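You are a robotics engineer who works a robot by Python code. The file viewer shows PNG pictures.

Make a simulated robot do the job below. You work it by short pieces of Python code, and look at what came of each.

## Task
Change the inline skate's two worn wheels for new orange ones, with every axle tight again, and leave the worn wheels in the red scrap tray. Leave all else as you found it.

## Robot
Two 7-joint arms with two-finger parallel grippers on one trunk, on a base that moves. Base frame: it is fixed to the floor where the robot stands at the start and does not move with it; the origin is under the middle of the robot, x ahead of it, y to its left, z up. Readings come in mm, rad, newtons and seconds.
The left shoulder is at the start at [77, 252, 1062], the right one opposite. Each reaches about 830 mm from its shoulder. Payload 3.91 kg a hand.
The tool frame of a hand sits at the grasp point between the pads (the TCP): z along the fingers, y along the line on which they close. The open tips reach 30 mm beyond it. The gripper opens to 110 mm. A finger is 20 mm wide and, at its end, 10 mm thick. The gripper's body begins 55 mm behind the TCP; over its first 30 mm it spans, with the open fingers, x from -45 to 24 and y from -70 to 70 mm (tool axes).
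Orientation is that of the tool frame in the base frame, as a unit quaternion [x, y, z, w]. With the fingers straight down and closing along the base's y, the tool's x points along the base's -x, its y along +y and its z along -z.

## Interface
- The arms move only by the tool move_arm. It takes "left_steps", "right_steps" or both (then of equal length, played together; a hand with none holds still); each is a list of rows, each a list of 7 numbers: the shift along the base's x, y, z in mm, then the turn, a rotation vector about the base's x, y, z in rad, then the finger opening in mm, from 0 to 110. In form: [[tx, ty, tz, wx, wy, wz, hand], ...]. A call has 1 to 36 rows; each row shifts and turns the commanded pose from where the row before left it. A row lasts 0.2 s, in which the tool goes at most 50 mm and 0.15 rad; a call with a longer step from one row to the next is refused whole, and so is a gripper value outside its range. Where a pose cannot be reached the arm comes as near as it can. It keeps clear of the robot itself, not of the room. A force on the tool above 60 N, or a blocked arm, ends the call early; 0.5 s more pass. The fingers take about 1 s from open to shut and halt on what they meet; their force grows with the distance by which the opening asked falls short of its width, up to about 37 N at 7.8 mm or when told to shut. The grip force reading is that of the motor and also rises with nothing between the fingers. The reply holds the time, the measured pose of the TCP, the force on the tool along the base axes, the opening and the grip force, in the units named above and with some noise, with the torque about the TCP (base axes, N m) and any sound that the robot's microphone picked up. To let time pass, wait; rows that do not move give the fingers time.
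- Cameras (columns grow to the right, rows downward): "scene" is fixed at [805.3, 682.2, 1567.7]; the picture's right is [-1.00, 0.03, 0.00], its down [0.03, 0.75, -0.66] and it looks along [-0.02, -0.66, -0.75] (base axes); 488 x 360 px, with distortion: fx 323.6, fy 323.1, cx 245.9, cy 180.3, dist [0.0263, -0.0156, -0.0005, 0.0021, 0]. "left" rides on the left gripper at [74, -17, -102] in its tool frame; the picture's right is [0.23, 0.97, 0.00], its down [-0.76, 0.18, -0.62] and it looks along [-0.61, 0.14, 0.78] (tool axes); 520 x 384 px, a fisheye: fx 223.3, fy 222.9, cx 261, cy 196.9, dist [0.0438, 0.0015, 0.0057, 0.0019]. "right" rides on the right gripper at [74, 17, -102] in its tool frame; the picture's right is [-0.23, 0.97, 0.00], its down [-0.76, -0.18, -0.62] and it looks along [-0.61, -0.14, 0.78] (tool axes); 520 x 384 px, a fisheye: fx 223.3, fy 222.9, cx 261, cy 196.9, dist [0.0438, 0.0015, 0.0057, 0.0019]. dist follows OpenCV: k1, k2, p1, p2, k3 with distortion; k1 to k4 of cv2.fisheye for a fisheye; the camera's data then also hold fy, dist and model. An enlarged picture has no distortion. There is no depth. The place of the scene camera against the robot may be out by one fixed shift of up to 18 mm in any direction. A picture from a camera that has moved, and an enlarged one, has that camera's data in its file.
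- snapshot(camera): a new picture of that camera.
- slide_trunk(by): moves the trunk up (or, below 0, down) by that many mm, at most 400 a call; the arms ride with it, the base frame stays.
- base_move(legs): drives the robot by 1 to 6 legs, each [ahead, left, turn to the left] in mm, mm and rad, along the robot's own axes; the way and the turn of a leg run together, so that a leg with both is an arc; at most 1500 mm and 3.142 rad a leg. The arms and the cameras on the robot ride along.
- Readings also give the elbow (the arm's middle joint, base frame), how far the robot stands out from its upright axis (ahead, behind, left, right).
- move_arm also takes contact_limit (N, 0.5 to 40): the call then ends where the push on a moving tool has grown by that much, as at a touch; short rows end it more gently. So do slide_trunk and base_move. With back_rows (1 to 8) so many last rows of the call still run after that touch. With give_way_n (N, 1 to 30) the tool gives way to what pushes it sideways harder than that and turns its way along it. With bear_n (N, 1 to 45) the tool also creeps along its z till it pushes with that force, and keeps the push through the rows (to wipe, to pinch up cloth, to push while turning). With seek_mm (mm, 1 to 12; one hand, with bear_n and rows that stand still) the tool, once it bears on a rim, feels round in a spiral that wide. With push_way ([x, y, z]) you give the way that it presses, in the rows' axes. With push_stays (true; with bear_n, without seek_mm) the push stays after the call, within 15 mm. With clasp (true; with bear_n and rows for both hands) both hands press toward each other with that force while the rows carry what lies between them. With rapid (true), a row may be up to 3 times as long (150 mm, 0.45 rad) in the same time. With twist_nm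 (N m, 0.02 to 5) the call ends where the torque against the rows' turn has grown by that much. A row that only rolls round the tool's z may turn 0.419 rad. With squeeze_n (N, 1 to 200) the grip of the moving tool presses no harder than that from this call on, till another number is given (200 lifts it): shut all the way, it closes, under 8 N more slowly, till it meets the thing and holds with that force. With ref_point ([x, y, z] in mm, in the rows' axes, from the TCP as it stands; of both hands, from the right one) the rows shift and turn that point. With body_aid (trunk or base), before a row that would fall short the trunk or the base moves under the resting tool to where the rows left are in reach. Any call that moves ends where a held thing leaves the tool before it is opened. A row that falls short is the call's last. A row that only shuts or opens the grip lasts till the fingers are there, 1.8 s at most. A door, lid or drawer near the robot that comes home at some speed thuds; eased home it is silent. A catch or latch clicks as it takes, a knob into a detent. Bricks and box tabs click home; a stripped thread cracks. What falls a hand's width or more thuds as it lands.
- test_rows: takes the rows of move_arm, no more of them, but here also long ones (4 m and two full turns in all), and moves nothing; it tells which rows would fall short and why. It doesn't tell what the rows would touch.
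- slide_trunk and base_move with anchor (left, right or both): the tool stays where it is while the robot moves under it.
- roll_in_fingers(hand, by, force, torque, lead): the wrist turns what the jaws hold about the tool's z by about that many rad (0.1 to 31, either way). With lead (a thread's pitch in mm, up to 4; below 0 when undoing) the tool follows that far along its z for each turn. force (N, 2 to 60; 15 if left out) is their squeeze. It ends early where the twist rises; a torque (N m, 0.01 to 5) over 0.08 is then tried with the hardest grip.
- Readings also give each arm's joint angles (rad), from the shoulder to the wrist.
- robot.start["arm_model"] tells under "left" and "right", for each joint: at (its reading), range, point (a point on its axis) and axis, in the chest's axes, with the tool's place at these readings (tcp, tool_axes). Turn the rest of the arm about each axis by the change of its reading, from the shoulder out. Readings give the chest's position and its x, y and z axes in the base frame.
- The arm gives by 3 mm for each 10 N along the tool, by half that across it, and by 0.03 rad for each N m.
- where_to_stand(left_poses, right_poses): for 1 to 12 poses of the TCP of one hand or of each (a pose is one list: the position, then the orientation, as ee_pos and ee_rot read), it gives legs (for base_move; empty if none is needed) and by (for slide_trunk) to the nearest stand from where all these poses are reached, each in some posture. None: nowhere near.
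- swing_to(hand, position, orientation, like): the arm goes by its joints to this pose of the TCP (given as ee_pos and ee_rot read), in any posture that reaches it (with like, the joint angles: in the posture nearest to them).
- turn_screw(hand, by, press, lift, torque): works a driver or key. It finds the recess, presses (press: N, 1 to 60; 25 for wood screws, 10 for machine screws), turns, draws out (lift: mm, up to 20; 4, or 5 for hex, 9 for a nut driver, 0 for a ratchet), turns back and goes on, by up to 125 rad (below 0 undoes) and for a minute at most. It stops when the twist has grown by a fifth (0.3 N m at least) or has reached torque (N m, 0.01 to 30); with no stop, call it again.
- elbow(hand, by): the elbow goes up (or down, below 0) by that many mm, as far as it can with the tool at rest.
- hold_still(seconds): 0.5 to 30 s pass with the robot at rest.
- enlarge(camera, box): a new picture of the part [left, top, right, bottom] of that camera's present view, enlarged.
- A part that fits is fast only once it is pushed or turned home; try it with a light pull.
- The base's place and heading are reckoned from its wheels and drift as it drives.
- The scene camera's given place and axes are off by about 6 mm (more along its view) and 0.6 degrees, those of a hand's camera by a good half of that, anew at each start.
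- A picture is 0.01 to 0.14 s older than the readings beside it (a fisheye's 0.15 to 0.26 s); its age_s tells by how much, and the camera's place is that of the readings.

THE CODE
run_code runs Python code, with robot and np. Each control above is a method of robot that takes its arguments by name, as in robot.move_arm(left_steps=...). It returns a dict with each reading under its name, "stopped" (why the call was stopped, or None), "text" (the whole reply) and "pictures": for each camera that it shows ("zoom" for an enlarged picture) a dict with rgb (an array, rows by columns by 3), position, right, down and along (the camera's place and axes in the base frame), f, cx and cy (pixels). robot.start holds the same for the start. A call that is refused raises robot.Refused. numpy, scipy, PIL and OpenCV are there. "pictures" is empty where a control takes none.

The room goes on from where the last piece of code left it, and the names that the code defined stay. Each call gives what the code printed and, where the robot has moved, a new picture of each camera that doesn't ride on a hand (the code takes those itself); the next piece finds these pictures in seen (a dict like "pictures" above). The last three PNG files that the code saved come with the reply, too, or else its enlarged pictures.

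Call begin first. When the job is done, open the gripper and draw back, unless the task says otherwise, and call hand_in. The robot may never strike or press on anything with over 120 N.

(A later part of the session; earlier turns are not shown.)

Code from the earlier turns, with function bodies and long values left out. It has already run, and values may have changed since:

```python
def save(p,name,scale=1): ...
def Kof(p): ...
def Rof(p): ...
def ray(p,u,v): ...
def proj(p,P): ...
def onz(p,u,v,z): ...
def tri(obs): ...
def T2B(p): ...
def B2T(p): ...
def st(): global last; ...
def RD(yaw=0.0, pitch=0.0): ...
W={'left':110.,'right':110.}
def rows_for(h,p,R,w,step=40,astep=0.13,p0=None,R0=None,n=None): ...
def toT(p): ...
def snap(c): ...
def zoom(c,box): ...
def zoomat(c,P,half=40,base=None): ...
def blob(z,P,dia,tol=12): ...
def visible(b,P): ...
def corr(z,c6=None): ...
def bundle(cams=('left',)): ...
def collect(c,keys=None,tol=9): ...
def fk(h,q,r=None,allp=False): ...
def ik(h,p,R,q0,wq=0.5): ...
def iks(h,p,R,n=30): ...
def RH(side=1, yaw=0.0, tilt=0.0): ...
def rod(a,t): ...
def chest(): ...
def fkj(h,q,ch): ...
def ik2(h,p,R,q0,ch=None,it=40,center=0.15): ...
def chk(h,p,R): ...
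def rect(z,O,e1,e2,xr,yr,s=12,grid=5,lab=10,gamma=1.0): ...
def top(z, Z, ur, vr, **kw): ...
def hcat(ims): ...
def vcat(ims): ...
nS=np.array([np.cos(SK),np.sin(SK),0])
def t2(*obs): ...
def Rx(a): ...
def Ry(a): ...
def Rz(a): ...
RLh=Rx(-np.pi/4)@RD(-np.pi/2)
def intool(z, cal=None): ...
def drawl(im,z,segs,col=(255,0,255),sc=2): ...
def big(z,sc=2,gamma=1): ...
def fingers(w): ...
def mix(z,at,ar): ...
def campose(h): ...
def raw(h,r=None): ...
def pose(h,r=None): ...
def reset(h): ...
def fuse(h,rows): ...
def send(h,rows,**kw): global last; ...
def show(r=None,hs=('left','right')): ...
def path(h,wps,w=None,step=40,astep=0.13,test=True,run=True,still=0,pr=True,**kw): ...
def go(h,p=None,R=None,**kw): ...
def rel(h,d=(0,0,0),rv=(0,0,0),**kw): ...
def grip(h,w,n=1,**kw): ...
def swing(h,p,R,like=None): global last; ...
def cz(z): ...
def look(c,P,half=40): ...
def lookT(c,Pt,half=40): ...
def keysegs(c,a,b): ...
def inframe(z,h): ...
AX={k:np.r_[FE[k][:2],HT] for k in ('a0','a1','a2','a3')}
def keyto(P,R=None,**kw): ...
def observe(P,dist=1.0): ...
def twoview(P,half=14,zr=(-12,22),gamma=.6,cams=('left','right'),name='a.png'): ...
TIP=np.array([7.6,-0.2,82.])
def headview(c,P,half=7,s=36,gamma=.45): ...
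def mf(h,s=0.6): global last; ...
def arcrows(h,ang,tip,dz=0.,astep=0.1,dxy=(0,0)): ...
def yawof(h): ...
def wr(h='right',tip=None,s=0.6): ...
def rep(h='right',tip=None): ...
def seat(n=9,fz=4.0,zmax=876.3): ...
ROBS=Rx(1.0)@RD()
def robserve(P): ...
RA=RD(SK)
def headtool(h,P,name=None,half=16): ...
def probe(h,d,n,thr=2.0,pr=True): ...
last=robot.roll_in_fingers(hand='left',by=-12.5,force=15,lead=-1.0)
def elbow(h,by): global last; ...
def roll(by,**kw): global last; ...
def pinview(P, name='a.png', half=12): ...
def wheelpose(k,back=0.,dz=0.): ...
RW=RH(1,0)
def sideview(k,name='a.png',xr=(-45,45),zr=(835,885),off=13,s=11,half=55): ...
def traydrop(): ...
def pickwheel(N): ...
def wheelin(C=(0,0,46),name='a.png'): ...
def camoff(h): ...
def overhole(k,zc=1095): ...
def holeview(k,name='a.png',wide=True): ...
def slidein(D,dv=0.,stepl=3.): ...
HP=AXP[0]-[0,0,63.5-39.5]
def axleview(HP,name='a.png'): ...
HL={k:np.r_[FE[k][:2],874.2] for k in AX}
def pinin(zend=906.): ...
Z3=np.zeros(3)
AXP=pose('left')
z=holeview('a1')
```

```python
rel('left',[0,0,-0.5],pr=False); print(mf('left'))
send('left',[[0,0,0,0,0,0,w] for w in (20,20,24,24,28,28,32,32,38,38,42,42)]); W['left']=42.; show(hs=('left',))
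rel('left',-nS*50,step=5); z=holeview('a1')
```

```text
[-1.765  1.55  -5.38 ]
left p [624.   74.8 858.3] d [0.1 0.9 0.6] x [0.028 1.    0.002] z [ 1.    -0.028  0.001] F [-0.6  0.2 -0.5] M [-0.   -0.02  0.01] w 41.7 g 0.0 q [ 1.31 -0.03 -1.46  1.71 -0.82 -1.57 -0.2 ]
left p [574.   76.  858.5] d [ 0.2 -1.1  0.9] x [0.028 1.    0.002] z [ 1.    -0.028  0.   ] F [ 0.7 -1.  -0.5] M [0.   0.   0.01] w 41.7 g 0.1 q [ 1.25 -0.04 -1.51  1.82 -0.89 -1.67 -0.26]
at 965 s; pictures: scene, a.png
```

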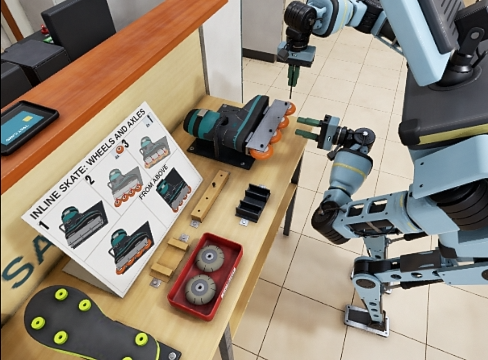

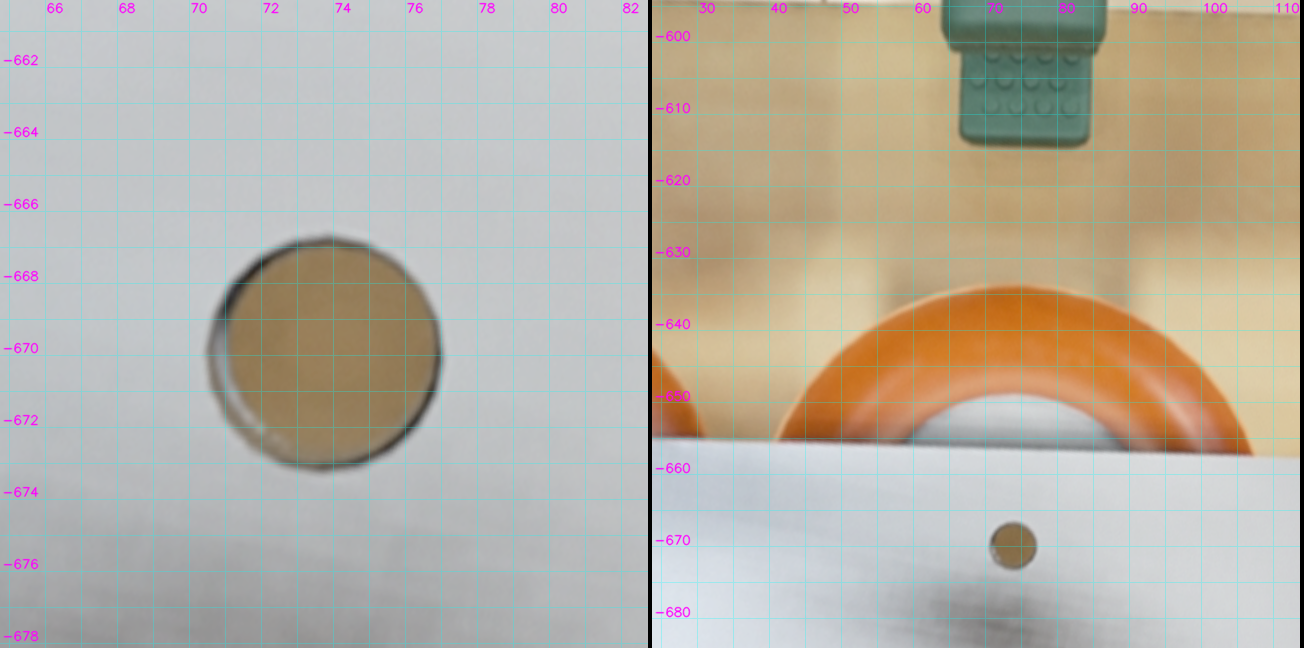

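```python
rel('right',[0,-70,50],pr=False); go('right',[600,-200,1060],ROBS,pr=False)
path('left',[([570,77,915],RH(1,0,0.1)),([610,100,965],RH(1,-0.1,0.4))],step=30); elbow('left',100)
path('left',[([640,260,985],RH(1,-0.1,0.8)),([700,370,970],RD(-0.8)),(AXP[0]+[0,0,60],RA)],w=26,step=30); elbow('left',50)
go('left',AXP[0]+[0.3,0.6,17],RA,step=10); st(); axleview(HP)
robserve(AX['a1'])
```

```text
left p [610.1  99.9 965. ] d [ 0.5 -0.7  0. ] x [0.126 0.992 0.   ] z [ 0.914 -0.116 -0.39 ] F [-0.1 -0.4  0.3] M [ 0.04 -0.01 -0.02] w 41.7 g 0.0 q [ 1.33 -0.14 -1.05  2.02 -0.36 -1.82 -0.75]
left p [610.1  99.9 965. ] d [ 0.3 -0.9  0.1] x [0.126 0.992 0.   ] z [ 0.914 -0.116 -0.39 ] F [-0.5  0.3 -0.1] M [ 0.   -0.01  0.  ] w 41.7 g 0.1 q [ 1.73  0.02 -1.33  2.02  0.03 -1.89 -0.28]
elbow [502. 403. 933.]
left p [772.8 386.3 905.7] d [-0.5  1.1 -1. ] x [-1.     0.027  0.   ] z [-0.  0. -1.] F [ 0.3 -0.3  0.4] M [-0.01  0.03  0.02] w 25.9 g 0.1 q [ 2.13  0.44 -1.45  1.07  1.51 -1.68  0.59]
left p [772.8 386.3 905.7] d [ 0.6 -0.2 -0.9] x [-1.     0.027  0.   ] z [-0.  0. -1.] F [0.3 0.3 0.4] M [0.01 0.02 0.02] w 25.9 g 0.1 q [ 2.33  0.42 -1.83  1.07  1.81 -1.5   0.58]
elbow [ 506.  537. 1110.]
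left p [773.2 386.5 862.9] d [-0.1 -0.7  0.2] x [-1.     0.028 -0.   ] z [-0. -0. -1.] F [0.5 0.9 0.1] M [-0.   -0.02  0.02] w 25.9 g 0.0 q [ 2.26  0.43 -1.83  1.08  1.77 -1.44  0.59]
in tool [ 0.5  0.  42. ]
at 981 s; pictures: scene, a.png
```

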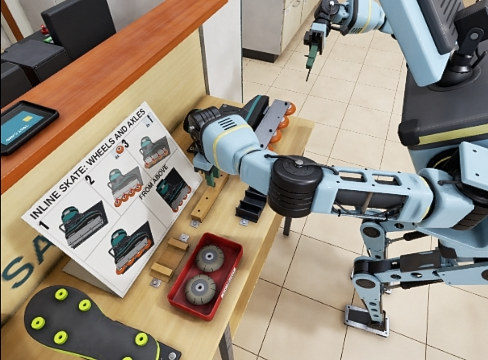

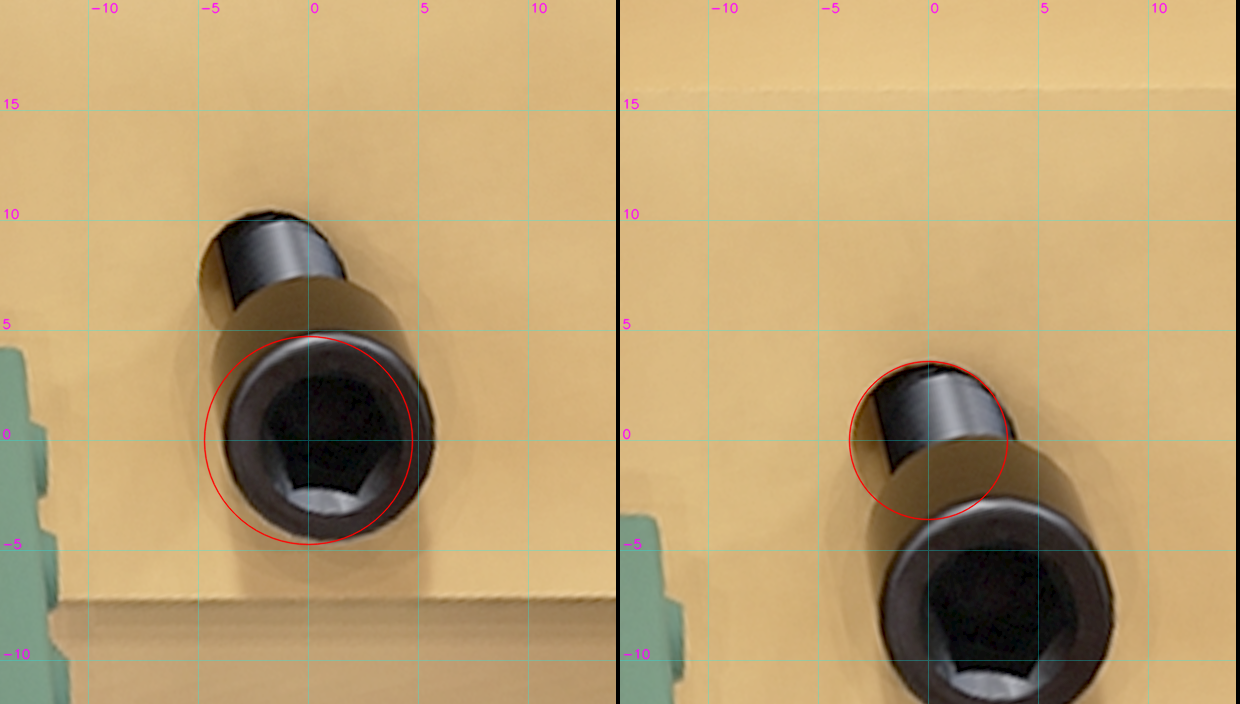

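```python
rel('left',[0,0.3,-18.5],step=3,contact_limit=4); grip('left',0,n=2,squeeze_n=25); print(mf('left'))
AT=np.array([0,0,63.])
rel('left',[0,0,30],step=3,contact_limit=4); rel('left',[0,0,70],step=20,pr=False)
path('left',[([700,280,985],RA),([675,120,975],RA),(HL['a1']+[0.4,0,63+25],RA)],step=25,pr=False); go('left',HL['a1']+[0.4,0,63+8],RA,step=5); st()
z=pinview(HL['a1'],'b.png')
zs=twoview(HL['a1'],half=14,zr=(-6,48),cams=('right','left'))
```

```text
left p [773.1 386.8 844.3] d [-0.4 -0.5 -0.7] x [-1.     0.027  0.001] z [-0.001 -0.    -1.   ] F [-0.5  0.4  0.5] M [-0.03  0.03 -0.01] w 25.9 g 0.0 q [ 2.25  0.42 -1.87  1.07  1.78 -1.4   0.58]
left p [773.1 386.8 844.3] d [-0.3 -0.6 -0.5] x [-1.     0.027  0.001] z [-0.001 -0.    -1.   ] F [-1.2  0.   0.1] M [-0.03 -0.    0.05] w 9.0 g 23.9 q [ 2.25  0.42 -1.87  1.07  1.78 -1.4   0.58]
[ 0.008 -0.291  0.05 ]
left p [773.2 386.7 874.2] d [ 0.2 -0.3 -0.1] x [-1.     0.027  0.001] z [-0.001 -0.    -1.   ] F [ 0.  -0.3 -0.1] M [0.02 0.02 0.02] w 9.0 g 24.3 q [ 2.29  0.42 -1.84  1.07  1.79 -1.45  0.58]
left p [669.5  73.7 945.3] d [-0.3 -0.5  0.3] x [-1.     0.027 -0.   ] z [ 0. -0. -1.] F [-0.1  0.6 -0.4] M [-0.04 -0.01 -0.02] w 9.0 g 24.6 q [ 2.32 -0.18 -1.63  0.95  1.77 -1.6   1.09]
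target in tool [ 0.4  0.1 71.1]
right image right = [ 0.91 -0.4   0.  ] view down 32 deg
left image right = [ 0.23 -0.97  0.  ] view down 67 deg
at 994 s; pictures: scene, b.png, a.png
```

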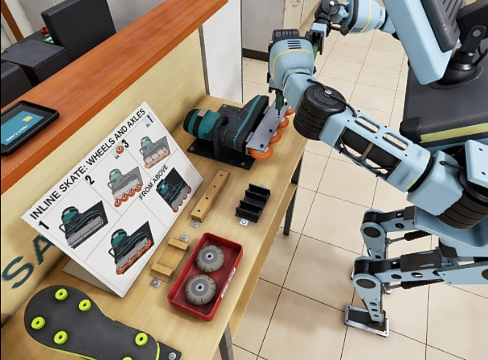

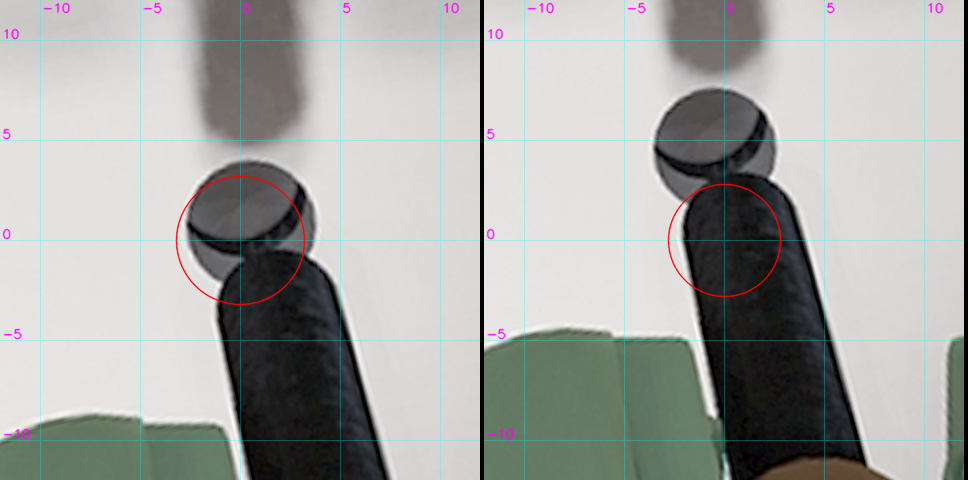

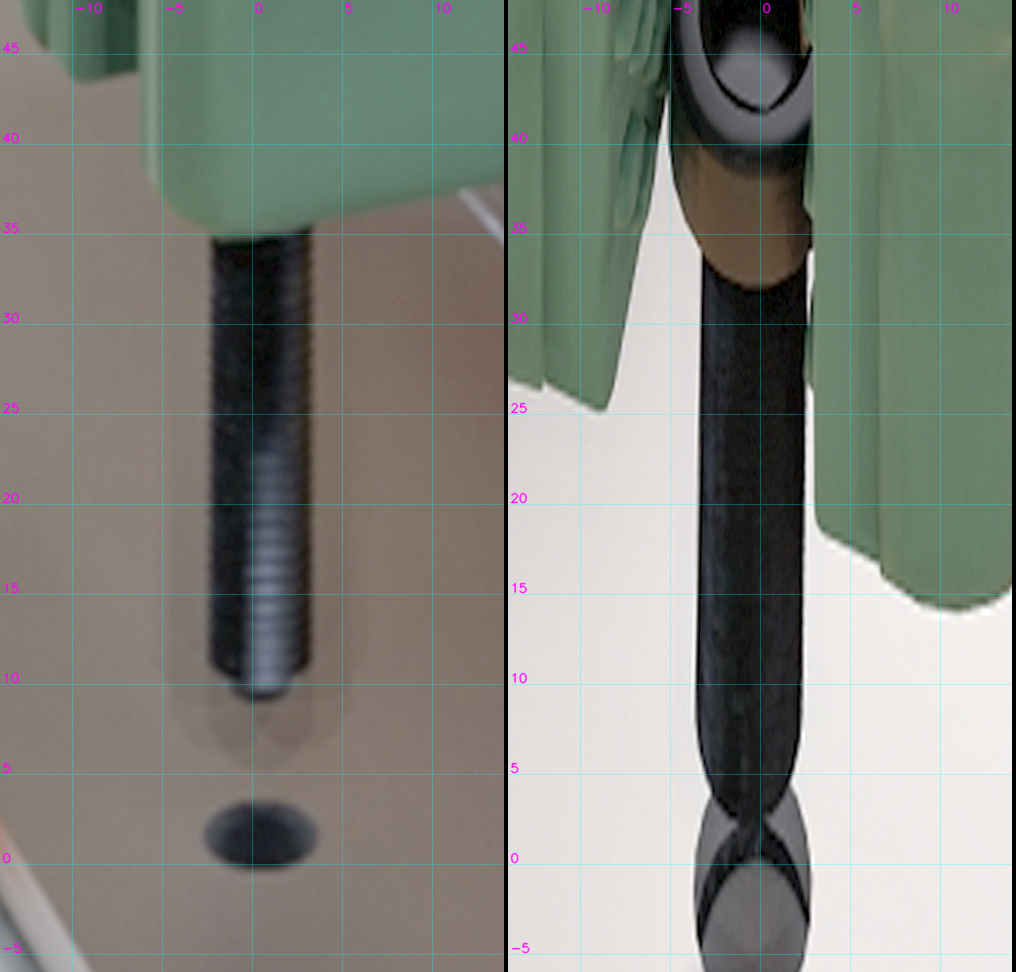

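```python
rel('left',[0,-0.2,-4],pr=False)
F=pinin(905.6); print(F)
zs=twoview(HL['a1'],half=18,zr=(-6,30),cams=('right','left'))
```

```text
[670.1  73.1 939.2] [-0.6 -0.3 -0. ] [ 0.01 -0.03  0.04]
[670.   72.9 937.2] [ 0.2 -0.3  0. ] [-0.05  0.03  0.  ]
[670.2  72.7 935.1] [ 0.1 -0.2 -0.1] [-0.   -0.02  0.01]
[670.3  72.5 933. ] [-0.2  0.   0.3] [-0.01 -0.01 -0.01]
[670.2  72.5 931.1] [-0.2 -0.2 -0.4] [-0.03  0.02 -0.01]
[670.2  72.5 929. ] [-0.3  0.2  0.1] [-0.04 -0.02  0.01]
[670.3  72.3 927.1] [0.2 0.2 0.2] [-0.01 -0.01 -0.03]
[670.4  72.3 925. ] [-0.   0.1  0. ] [ 0.01 -0.02 -0.03]
[670.5  72.1 923. ] [0.1 0.1 0. ] [-0.02  0.01 -0.02]
[670.5  72.1 921.3] [ 0.1 -0.1 -0. ] [-0.02  0.04 -0.01]
[670.7  72.1 919.1] [-0.3  0.5 -0.1] [ 0.01 -0.01 -0.02]
[670.7  72.  917.1] [ 0.  -0.1 -0.7] [ 0.05  0.   -0.03]
[670.5  72.  915.2] [ 0.2 -0.2  0. ] [ 0.   -0.03  0.01]
[670.7  72.  913.2] [0.1 1.2 0.5] [0.02 0.02 0.  ]
[670.9  72.2 911.2] [-0.4  0.2  0.2] [0.04 0.02 0.04]
[670.7  72.2 910.1] [0.  0.7 0.2] [-0.01 -0.   -0.04]
[670.8  72.1 909.1] [0.2 0.1 0.2] [-0.03 -0.01 -0.01]
[670.7  72.1 908.1] [-2.3  2.2  0.5] [0.04 0.03 0.01]
[670.1  72.6 907.3] [0.2 0.4 1.1] [ 0.02 -0.    0.02]
[670.   72.8 906.5] [0.1 0.  2.2] [-0.   -0.04  0.02]
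[669.9  72.9 905.9] [ 0.3 -0.1  5. ] [0.02 0.03 0.01]
[ 0.295 -0.099  4.95 ]
right image right = [ 0.91 -0.4   0.  ] view down 32 deg
left image right = [ 0.23 -0.97  0.  ] view down 62 deg
at 1017 s; pictures: scene, a.png
```

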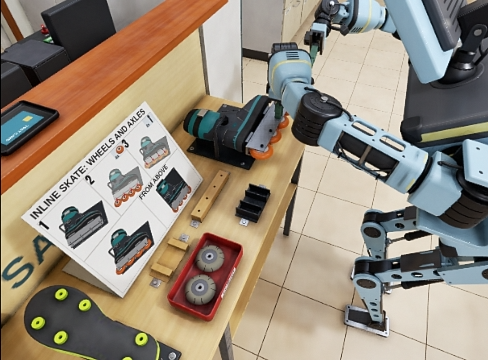

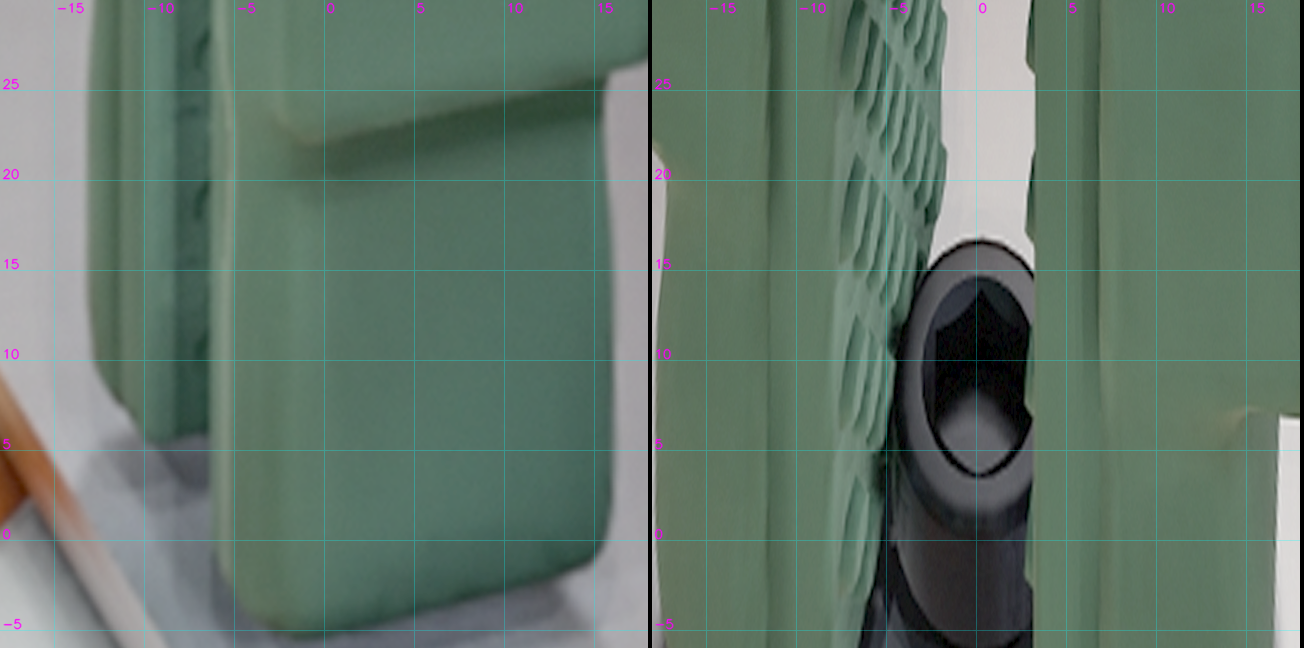

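```python
for a in [-0.5,-0.8,-1.0,-1.0]:
    send('left',arcrows('left',a,Z3,dz=a/(2*np.pi),astep=0.14)); F,M=rep('left',AT)
    if abs(M[2])>0.1 or np.hypot(*F[:2])>6: break
for i in range(6):
    rel('left',[0,0,0.8],pr=False); F,M=rep('left',AT)
    if F[2]<-3.5: break
```

```text
tip [669.8  73.1 843.1] yaw -0.528 q7 0.61 F [-2.   0.4  4.3] Mtip [-0.05 -0.1   0.02] w 8.9 
tip [669.8  73.1 843.2] yaw -1.327 q7 -0.18 F [0.2 0.9 4.2] Mtip [-0.04  0.01  0.02] w 8.9 
tip [669.6  73.  843.3] yaw -2.327 q7 -1.18 F [0.  0.4 2.6] Mtip [-0.03  0.01  0.02] w 8.9 
tip [669.5  73.1 843.1] yaw 2.955 q7 -2.19 F [-2.8  2.3  5.4] Mtip [-0.09 -0.08 -0.01] w 8.9 
tip [669.4  73.1 843.7] yaw 2.955 q7 -2.19 F [-2.5  2.3  3.6] Mtip [-0.1  -0.08  0.  ] w 8.9 
tip [669.4  73.1 844.2] yaw 2.954 q7 -2.19 F [-2.2  0.   0.7] Mtip [ 0.01 -0.08  0.02] w 8.9 
tip [669.4  73.2 844.7] yaw 2.954 q7 -2.18 F [-0.5 -0.7 -2.4] Mtip [ 0.05  0.01 -0.  ] w 8.6 
tip [669.4  73.2 845.1] yaw 2.955 q7 -2.18 F [-1.1  0.  -5.7] Mtip [ 0.03 -0.04 -0.04] w 8.6
at 1029 s; pictures: scene
```

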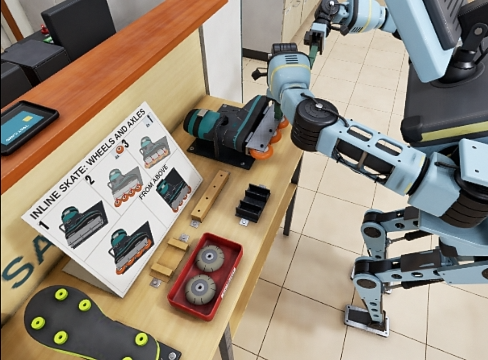

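```python
rel('left',[0,0,-1.5],pr=False); grip('left',18,n=1)
path('left',[(np.array([669.5,73.3,908.9]),RD(-1.6)),(None,RA)]); elbow('left',30); st()
headtool('left',HL['a1']+[0,0,9],'b.png')
roll(21,force=15,lead=1.0)
rel('left',[0,0,25],step=8,pr=False); elbow('left',80); st()
zs=twoview(HL['a1'],half=14,zr=(-6,20),cams=('right','left'))
```

```text
left p [669.6  73.4 906.4] d [ 0.2  0.2 -0.6] x [ 0.983 -0.186 -0.002] z [-0.002 -0.002 -1.   ] F [-0.7  0.  -0.4] M [-0.01 -0.02  0.03] w 17.6 g 0.0 q [ 2.19 -0.17 -1.57  0.98  1.63 -1.6  -2.18]
left p [669.6  73.3 909. ] d [0.5 0.1 0.8] x [-1.     0.027 -0.   ] z [-0.  0. -1.] F [-0.4 -0.8 -0.5] M [ 0.01 -0.02  0.02] w 17.6 g 0.1 q [ 2.24 -0.17 -1.62  0.98  1.7  -1.57  1.12]
left p [669.6  73.3 909. ] d [0.5 0.4 1.1] x [-1.     0.027 -0.   ] z [-0.  0. -1.] F [ 0.  -0.1  0. ] M [-0.01 -0.   -0.01] w 17.6 g 0.0 q [ 2.34 -0.19 -1.83  0.98  1.91 -1.44  1.09]
elbow [ 508.  337. 1126.]
in tool [ 0.5  0.4 25.8]
left p [669.5  74.  907.6] d [0. 0. 0.] x [ 0.505  0.863 -0.015] z [-0.013 -0.009 -1.   ] F [-0.4  0.2  0.4] M [0.   0.   0.02] w 15.7 g 0.1 q [ 1.9  -0.25 -1.03  0.97  1.03 -1.91 -1.04]
  t 1104.6 stopped None ['fingers rolled: 20.996', 'strokes: 8']
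elbow [ 503.  320. 1013.]
left p [669.7  73.6 932. ] d [ 0.3 -0.7 -1.1] x [ 0.505  0.863 -0.015] z [-0.013 -0.009 -1.   ] F [ 0.7 -0.1 -0.2] M [ 0.03  0.   -0.02] w 15.7 g 0.1 q [ 2.28 -0.18 -1.62  0.96  1.75 -1.59 -0.97]
elbow [ 513.  339. 1112.]
right image right = [ 0.91 -0.4   0.  ] view down 32 deg
left image right = [-0.96  0.29  0.  ] view down 65 deg
at 1108 s; pictures: scene, b.png, a.png
```

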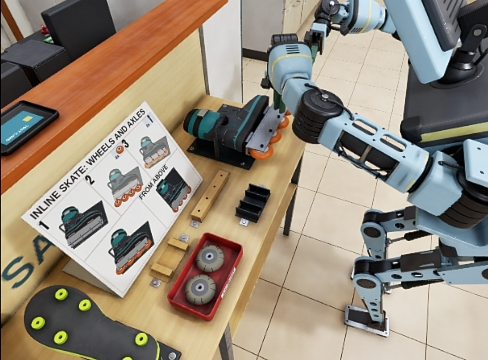

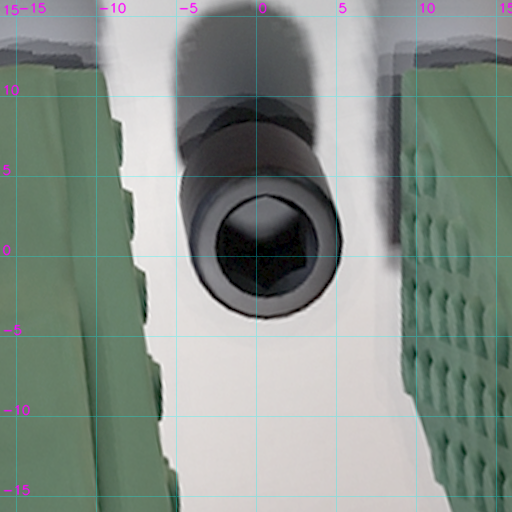

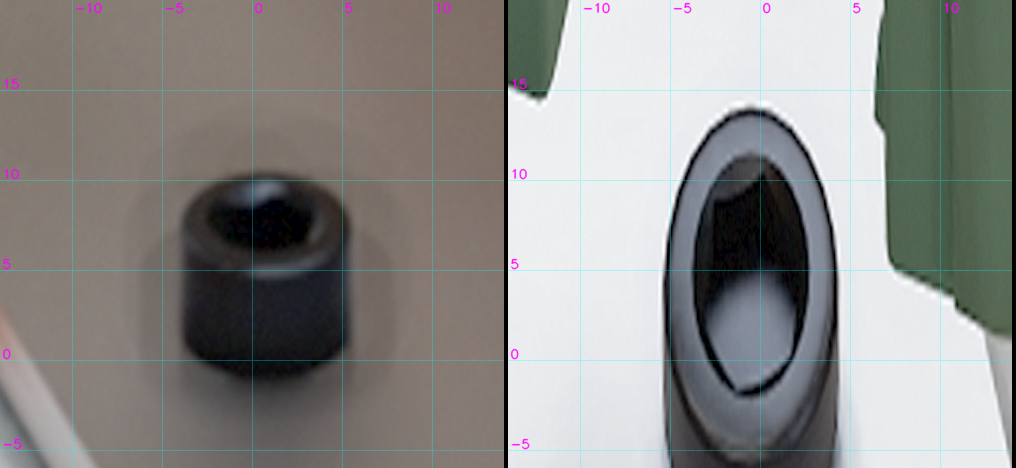

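```python
def hexview(c,P):
    z=look(c,P,24); im=rect(z,P,[1,0,0],[0,1,0],(-7,7),(-7,7),s=36,grid=0,gamma=.45); return im
ims=[]
for k in ('a1','a3'):
    go('left',AX[k]+[55,17,60],RA,w=40,pr=False); st(); ims.append(hexview('left',AX[k]+[0,0,0.4]))
save(hcat(ims),'a.png')
```

```text
TEST 16 left hand would fall short: row 11, 12, 13, 14, 15, 16 (row 11: the arm would meet the robot's body; short by 2.0 mm and 0.07 rad; no clear posture reaches the last pose from here; it does with the base 100.0 mm ahead and 0.0 to the left; it does with the tool turned by [-0.105, -0.244, 0.0] rad about the base axes; with body_aid the robot looks for a place from which the rows are in reach)
Traceback (most recent call last):
  File "code94", line 6, in <module>
    go('left',AX[k]+[55,17,60],RA,w=40,pr=False); st(); ims.append(hexview('left',AX[k]+[0,0,0.4]))
    ~~^^^^^^^^^^^^^^^^^^^^^^^^^^^^^^^^^^^^^^^^^^
  File "code28", line 44, in go
    def go(h,p=None,R=None,**kw): return path(h,[(p,R)],**kw)
                                         ~~~~^^^^^^^^^^^^^^^^
  File "code28", line 39, in path
    if 'every row' not in t: print('TEST',len(rows),t[:500]); raise RuntimeError('not in reach')
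                                                              ^^^^^^^^^^^^^^^^^^^^^^^^^^^^^^^^^^
RuntimeError: not in reach
at 1108 s; pictures: scene
```

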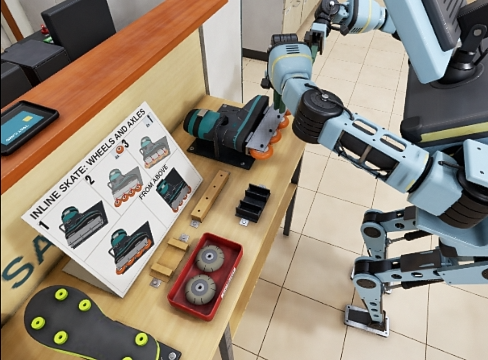

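```python
ims=[]
go('left',AX['a1']+[0,50,50],RD(-0.5),w=40,pr=False)
for k in ('a1','a3'):
    go('left',AX[k]+[-10,62,50],RD(np.pi/2),pr=False); st(); ims.append(hexview('left',AX[k]+[0,0,0.4]))
save(hcat(ims),'a.png'); show()
```

```text
left p [663.3 295.3 929.8] d [ 0.7 -0.3 -1.3] x [-0.001 -1.     0.001] z [-0.    -0.001 -1.   ] F [ 0.2  0.3 -0.4] M [ 0.01 -0.02  0.01] w 39.8 g 0.0 q [ 2.53  0.43 -1.98  1.59  1.94 -1.35  2.6 ]
right p [ 624.  -126.3  994.6] d [-1.7  0.4 -2.7] x [-1.  0. -0.] z [ 0.     0.842 -0.54 ] F [-0.  -1.2 -0.5] M [-0.01 -0.01  0.01] w 4.3 g 36.9 q [ 1.92  1.23 -1.22  1.67 -0.71  1.31 -2.76]
at 1117 s; pictures: scene, a.png
```

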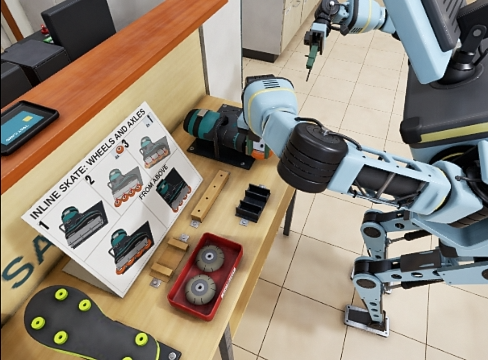

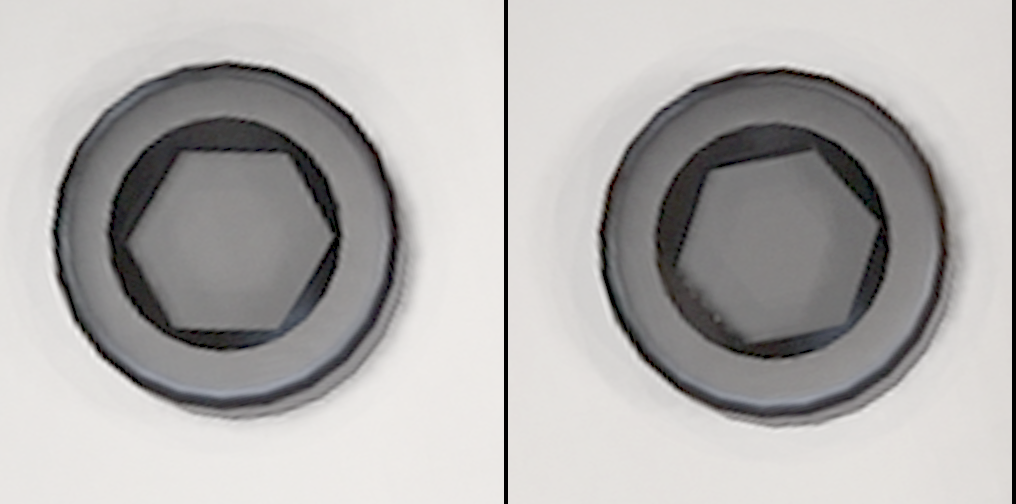

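```python
path('left',[([670,320,1000],RD()),(AX['a1']+[10,200,140],RLh)],w=110)
path('right',[(AX['a1']+[0,-60,140],RD())],pr=False)
keyto(AX['a1']+[0.4,-0.4,15],RD(0.0),pr=False); keyto(AX['a1']+[0.4,-0.4,3],RD(0.0),step=3); st()
zs=twoview(AX['a1'],name='a.png')
```

```text
left p [ 679.1  273.3 1020. ] d [-0.3 -2.1  0.2] x [ 0.     0.708 -0.706] z [ 0.    -0.706 -0.708] F [ 0.1  0.8 -0.9] M [ 0.01 -0.01  0.  ] w 109.8 g 0.1 q [ 2.18  0.69 -1.34  1.57  2.1  -1.22 -0.72]
right p [677.1  73.5 964.6] d [-0.3 -0.3 -2.2] x [-1. -0.  0.] z [-0. -0. -1.] F [-0.5 -0.6 -0.2] M [ 0.01  0.01 -0.03] w 4.3 g 36.5 q [ 2.31  0.41 -1.54  1.49 -1.42  1.68 -2.05]
left image right = [-1.   -0.03  0.  ] view down 27 deg
right image right = [-0.23 -0.97  0.  ] view down 69 deg
at 1127 s; pictures: scene, a.png
```

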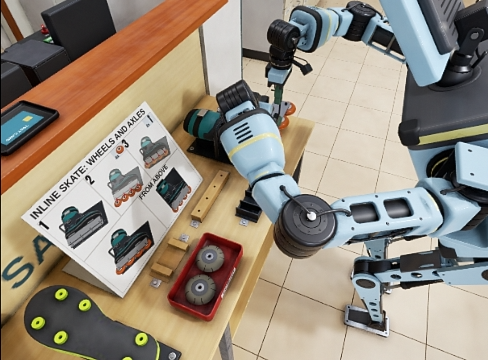

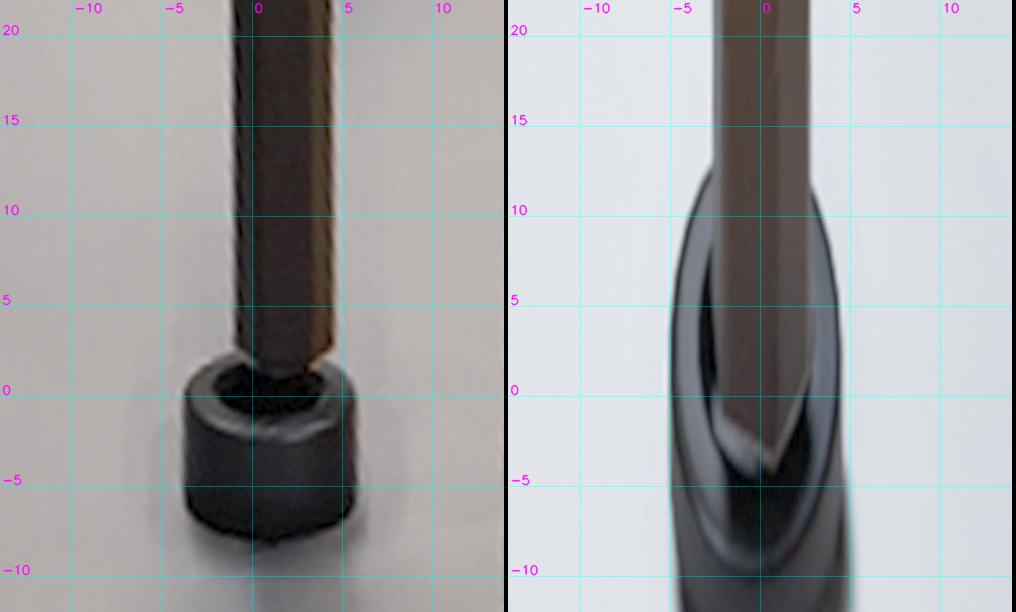

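```python
def tighten(target=0.5,maxang=4.4):
    tot=0; M=np.zeros(3)
    while tot<maxang:
        a=0.2 if M[2]<0.07 else (0.06 if M[2]<0.35 else 0.04)
        send('right',arcrows('right',-a,TIP,dz=-a/(2*np.pi))); tot+=a; print('%.2f'%tot,end=' '); F,M=rep()
        if M[2]>=target or last['right_width']>5.4 or np.hypot(*F[:2])>9 or last['stopped']: break
    return tot,M[2]
rel('right',[0.75,0.2,0],pr=False)
if seat(10,zmax=877): print(tighten(0.5))
zs=twoview(AX['a1'],name='a.png')
```

```text
tip [670.   73.6 881.5] yaw 0.001 q7 -2.06 F [-0.   0.  -0.1] Mtip [-0.    0.03  0.01] w 4.3 
tip [669.9  73.7 880.4] yaw 0.001 q7 -2.06 F [-0.1  0.3 -0.5] Mtip [-0.    0.03  0.  ] w 4.3 
tip [670.   73.8 879.4] yaw 0.002 q7 -2.06 F [0.  0.4 0. ] Mtip [-0.06  0.02 -0.03] w 4.3 
tip [670.1  73.9 878.6] yaw 0.002 q7 -2.06 F [-0.7 -0.7  2. ] Mtip [-0.01  0.02  0.  ] w 4.3 
tip [670.   73.8 877.5] yaw 0.002 q7 -2.06 F [-1.8 -1.2 -0. ] Mtip [-0.01  0.01 -0.02] w 4.3 
tip [669.9  73.6 876.5] yaw 0.002 q7 -2.06 F [-2.4 -1.3  1.7] Mtip [-0.04 -0.01  0.02] w 4.3 
tip [669.9  73.5 875.7] yaw 0.003 q7 -2.06 F [-2.4 -1.5  3.6] Mtip [-0.01 -0.01 -0.03] w 4.3 
tip [669.8  73.4 875.1] yaw 0.003 q7 -2.06 F [-2.2 -1.5  5.8] Mtip [-0.02 -0.01  0.01] w 4.3 
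0.20 tip [669.8  73.3 875.3] yaw -0.197 q7 -1.85 F [-0.1 -0.8  3.7] Mtip [-0.01 -0.01  0.03] w 4.3 
0.40 tip [669.8  73.3 875.5] yaw -0.397 q7 -1.66 F [-1.7 -1.4  4.2] Mtip [ 0.02  0.03 -0.02] w 4.3 
0.60 tip [669.7  73.4 875.6] yaw -0.596 q7 -1.46 F [-1.  -2.4  4.3] Mtip [ 0.03 -0.1   0.11] w 4.3 
0.66 tip [669.6  73.4 875.7] yaw -0.655 q7 -1.40 F [-0.3 -2.   3.7] Mtip [-0.01 -0.02  0.18] w 4.3 
0.72 tip [669.6  73.2 875.8] yaw -0.715 q7 -1.34 F [-0.3 -1.6  4. ] Mtip [-0.01  0.03  0.23] w 4.3 
0.78 tip [669.6  73.2 875.9] yaw -0.774 q7 -1.28 F [-0.1 -1.5  3.8] Mtip [0.03 0.04 0.3 ] w 4.4 
0.84 tip [669.5  73.1 876. ] yaw -0.833 q7 -1.23 F [-0.1 -1.8  4.3] Mtip [0.02 0.06 0.35] w 4.4 
0.88 tip [669.4  73.1 876. ] yaw -0.871 q7 -1.19 F [-1.3 -0.3  4.2] Mtip [-0.14 -0.11  0.34] w 4.4 
0.94 tip [669.4  73.1 875.9] yaw -0.929 q7 -1.13 F [ 0.2 -1.6  4.4] Mtip [-0.04  0.04  0.49] w 4.4 
0.98 tip [669.3  73.2 876. ] yaw -0.968 q7 -1.09 F [-0.2 -1.4  4.2] Mtip [-0.05  0.08  0.43] w 4.4 
1.02 tip [669.2  73.2 875.9] yaw -1.007 q7 -1.04 F [ 1.9 -0.8  6.5] Mtip [-0.16  0.13  0.45] w 4.4 
1.06 tip [669.2  73.2 875.9] yaw -1.046 q7 -1.01 F [0.  0.8 6. ] Mtip [-0.27  0.1   0.5 ] w 4.4 
(1.0600000000000005, np.float64(0.5032759620706707))
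left image right = [-1.   -0.03  0.  ] view down 27 deg
right image right = [-0.96 -0.28  0.  ] view down 68 deg
at 1150 s; pictures: scene, a.png
```

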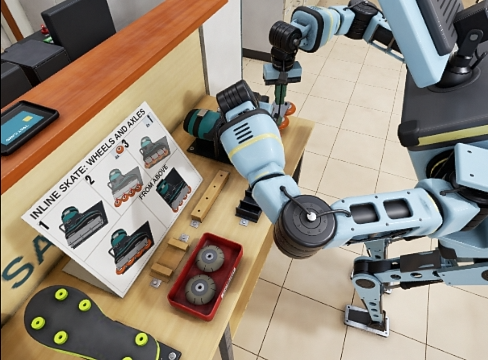

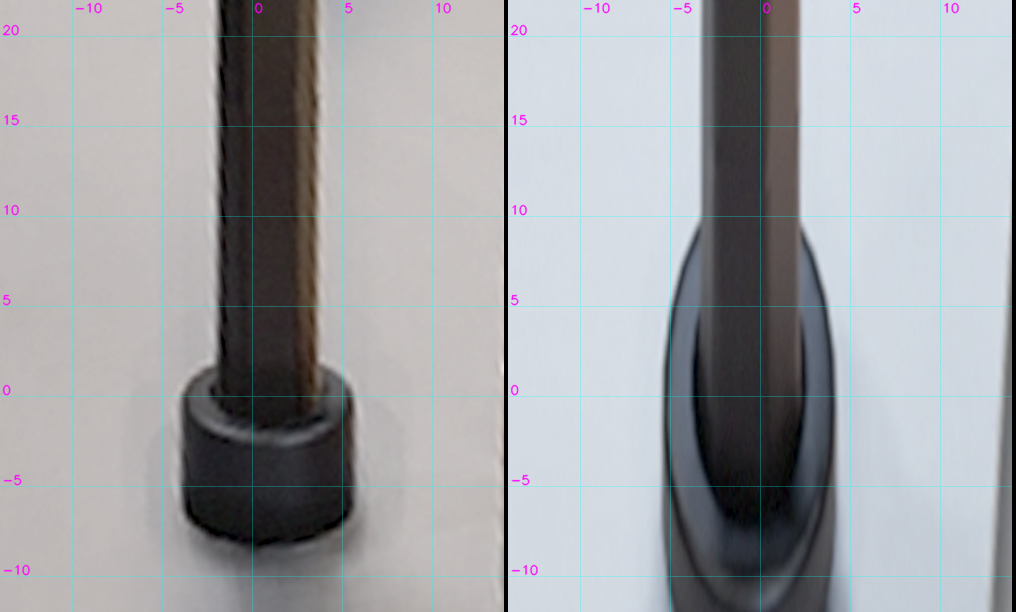

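```python
for i in range(5):
    send('right',arcrows('right',-0.04,TIP)); m0=B2T(last['right_moment'])[2]; F,M=rep(); ms=[]
    for j in range(3): st(); ms.append(last['right_moment'][2])
    print('   Mz',m0,ms)
    if np.mean(ms)>0.6 or last['right_width']>5.4 or np.hypot(*F[:2])>9: break
```

```text
tip [669.2  73.2 875.9] yaw -1.084 q7 -0.98 F [ 0.9 -0.4  4.5] Mtip [-0.25  0.18  0.69] w 5.1 
   Mz 0.71 [0.67, 0.69, 0.68]
at 1153 s; pictures: scene
```

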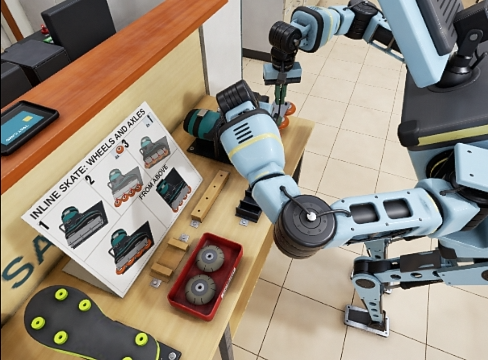

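```python
def unload():
    for i in range(8):
        send('right',arcrows('right',0.04,TIP)); F,M=rep()
        if M[2]<0.05: break
    send('right',arcrows('right',0.04,TIP)); rep()
def keyout(k,name='a.png'):
    rel('right',[0,0,6],step=2,pr=False); rep(); rel('right',[0,0,8],step=4,pr=False)
    p,R=pose('right'); rel('right',-R[:,0]*18,pr=False); st()
    im=hexview('right',AX[k]); save(im,name); return im
unload(); Y1=yawof('right'); keyout('a1')
```

```text
tip [669.2  73.3 875.9] yaw -1.044 q7 -1.00 F [ 0.6 -0.2  4.6] Mtip [-0.16  0.14  0.43] w 4.8 
tip [669.1  73.3 875.9] yaw -1.006 q7 -1.03 F [-0.5  0.4  4. ] Mtip [-0.03  0.04  0.22] w 4.6 
tip [669.1  73.3 876. ] yaw -0.968 q7 -1.08 F [-1.8 -0.2  3.8] Mtip [ 0.04 -0.03  0.04] w 4.5 
tip [669.   73.3 876. ] yaw -0.930 q7 -1.11 F [-0.1 -0.5  3.9] Mtip [-0.02  0.02  0.02] w 4.5 
tip [669.2  73.3 881.8] yaw -0.931 q7 -1.11 F [-0.1  0.2 -0. ] Mtip [-0.02  0.02  0.  ] w 4.5
at 1161 s; pictures: scene, a.png
```

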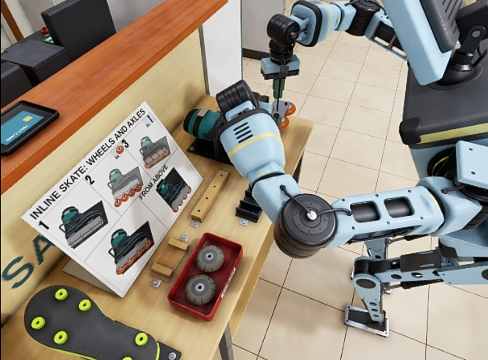

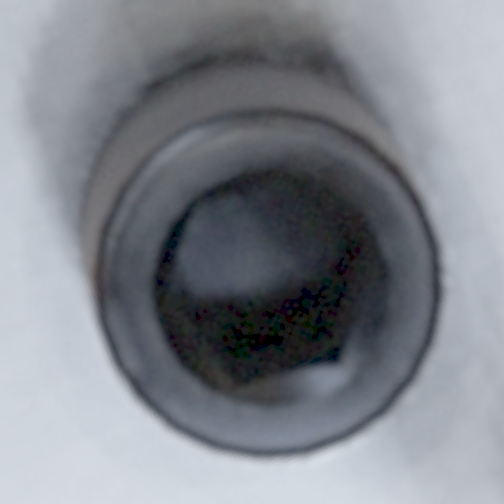

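```python
z=lookT('right',[0,0,45],60); zt=intool(z); save(drawl(big(z,gamma=.7),zt,keysegs(TIP-[0,0,92],np.array([0,0,1.]),np.array([-1.,0,0]))),'b.png')
keyto(np.array([669.4,73.3,890]),RD(-0.85),pr=False); keyto(np.array([669.4,73.3,883]),RD(-0.85),step=3); st()
zs=twoview(AX['a1'],name='a.png')
```

```text
right p [674.7  67.9 964.8] d [ 1.1  1.1 -1.5] x [-0.659  0.752 -0.   ] z [ 0. -0. -1.] F [-0.2 -0.5 -0.4] M [0.02 0.02 0.02] w 4.5 g 37.2 q [ 2.34  0.43 -1.6   1.5  -1.38  1.64 -1.2 ]
left image right = [-1.   -0.03  0.  ] view down 27 deg
right image right = [-0.89 -0.46  0.  ] view down 69 deg
at 1163 s; pictures: scene, b.png, a.png
```

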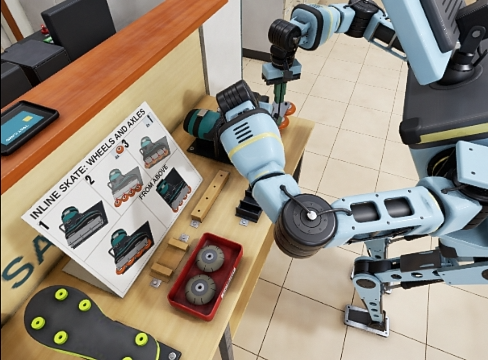

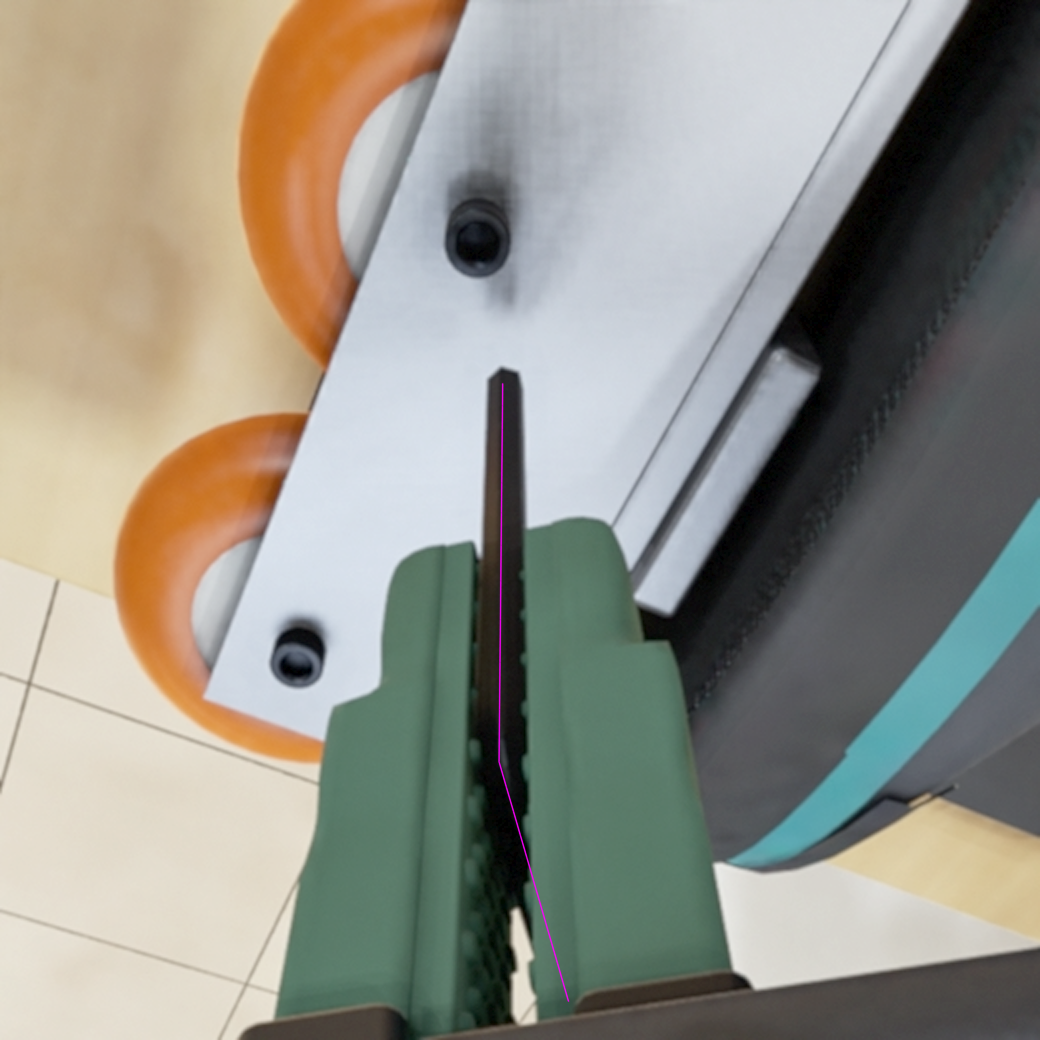

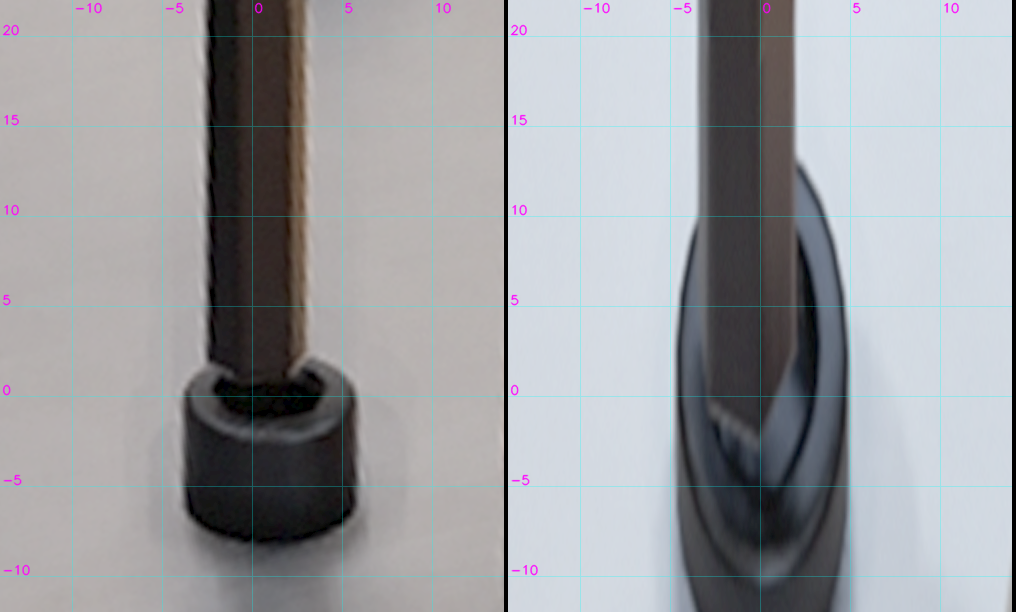

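```python
rel('right',[-0.7,-0.45,0],pr=False)
if seat(10,zmax=877):
    send('right',arcrows('right',-0.1,TIP)); rep()
    for i in range(8):
        send('right',arcrows('right',-0.035,TIP)); F,M=rep()
        if M[2]>0.8 or last['right_width']>5.7 or np.hypot(*F[:2])>9 or yawof('right')<-1.17: break
```

```text
tip [669.   73.  881.5] yaw -0.853 q7 -1.20 F [-0.2  0.1 -0.1] Mtip [ 0.01 -0.03 -0.03] w 4.5 
tip [669.3  73.  880.4] yaw -0.853 q7 -1.20 F [-0.   0.   0.3] Mtip [-0.01  0.02  0.03] w 4.5 
tip [669.3  73.  879.4] yaw -0.854 q7 -1.20 F [-0.7  0.   1.2] Mtip [ 0.    0.01 -0.01] w 4.5 
tip [669.3  73.1 878.5] yaw -0.854 q7 -1.20 F [-1.4  0.7  1. ] Mtip [ 0.02 -0.06 -0.  ] w 4.5 
tip [669.3  73.1 877.7] yaw -0.854 q7 -1.20 F [-1.6 -0.4  2.2] Mtip [0.03 0.02 0.01] w 4.5 
tip [669.2  73.  876.6] yaw -0.855 q7 -1.20 F [-1.3  1.4  0.6] Mtip [-0.01 -0.02  0.01] w 4.5 
tip [669.2  72.9 875.7] yaw -0.855 q7 -1.20 F [-1.   2.5  1.4] Mtip [-0.05  0.   -0.01] w 4.5 
tip [669.1  72.9 874.8] yaw -0.856 q7 -1.20 F [-0.5  1.   4.3] Mtip [0.04 0.   0.03] w 4.5 
tip [669.1  72.9 874.9] yaw -0.956 q7 -1.10 F [-0.9  1.   4.3] Mtip [ 0.   -0.01  0.03] w 4.5 
tip [669.1  72.9 875. ] yaw -0.989 q7 -1.07 F [-0.6  1.6  4.2] Mtip [-0.1   0.01  0.1 ] w 4.5 
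tip [669.   73.1 875. ] yaw -1.022 q7 -1.04 F [-0.   1.1  4.2] Mtip [-0.18  0.01  0.26] w 4.6 
off command by [-0.5  1.5  0.3] [-0.006  0.004  0.02 ]
tip [668.   74.  875.3] yaw -1.037 q7 -1.01 F [0.3 1.  4.1] Mtip [-0.23  0.11  0.5 ] w 4.7 
tip [668.2  74.  875.2] yaw -1.071 q7 -0.98 F [0.6 2.3 5.9] Mtip [-0.49  0.17  0.66] w 4.8 
tip [668.1  73.9 875.2] yaw -1.106 q7 -0.95 F [1.1 2.5 6. ] Mtip [-0.53  0.29  0.71] w 5.8
at 1178 s; pictures: scene
```

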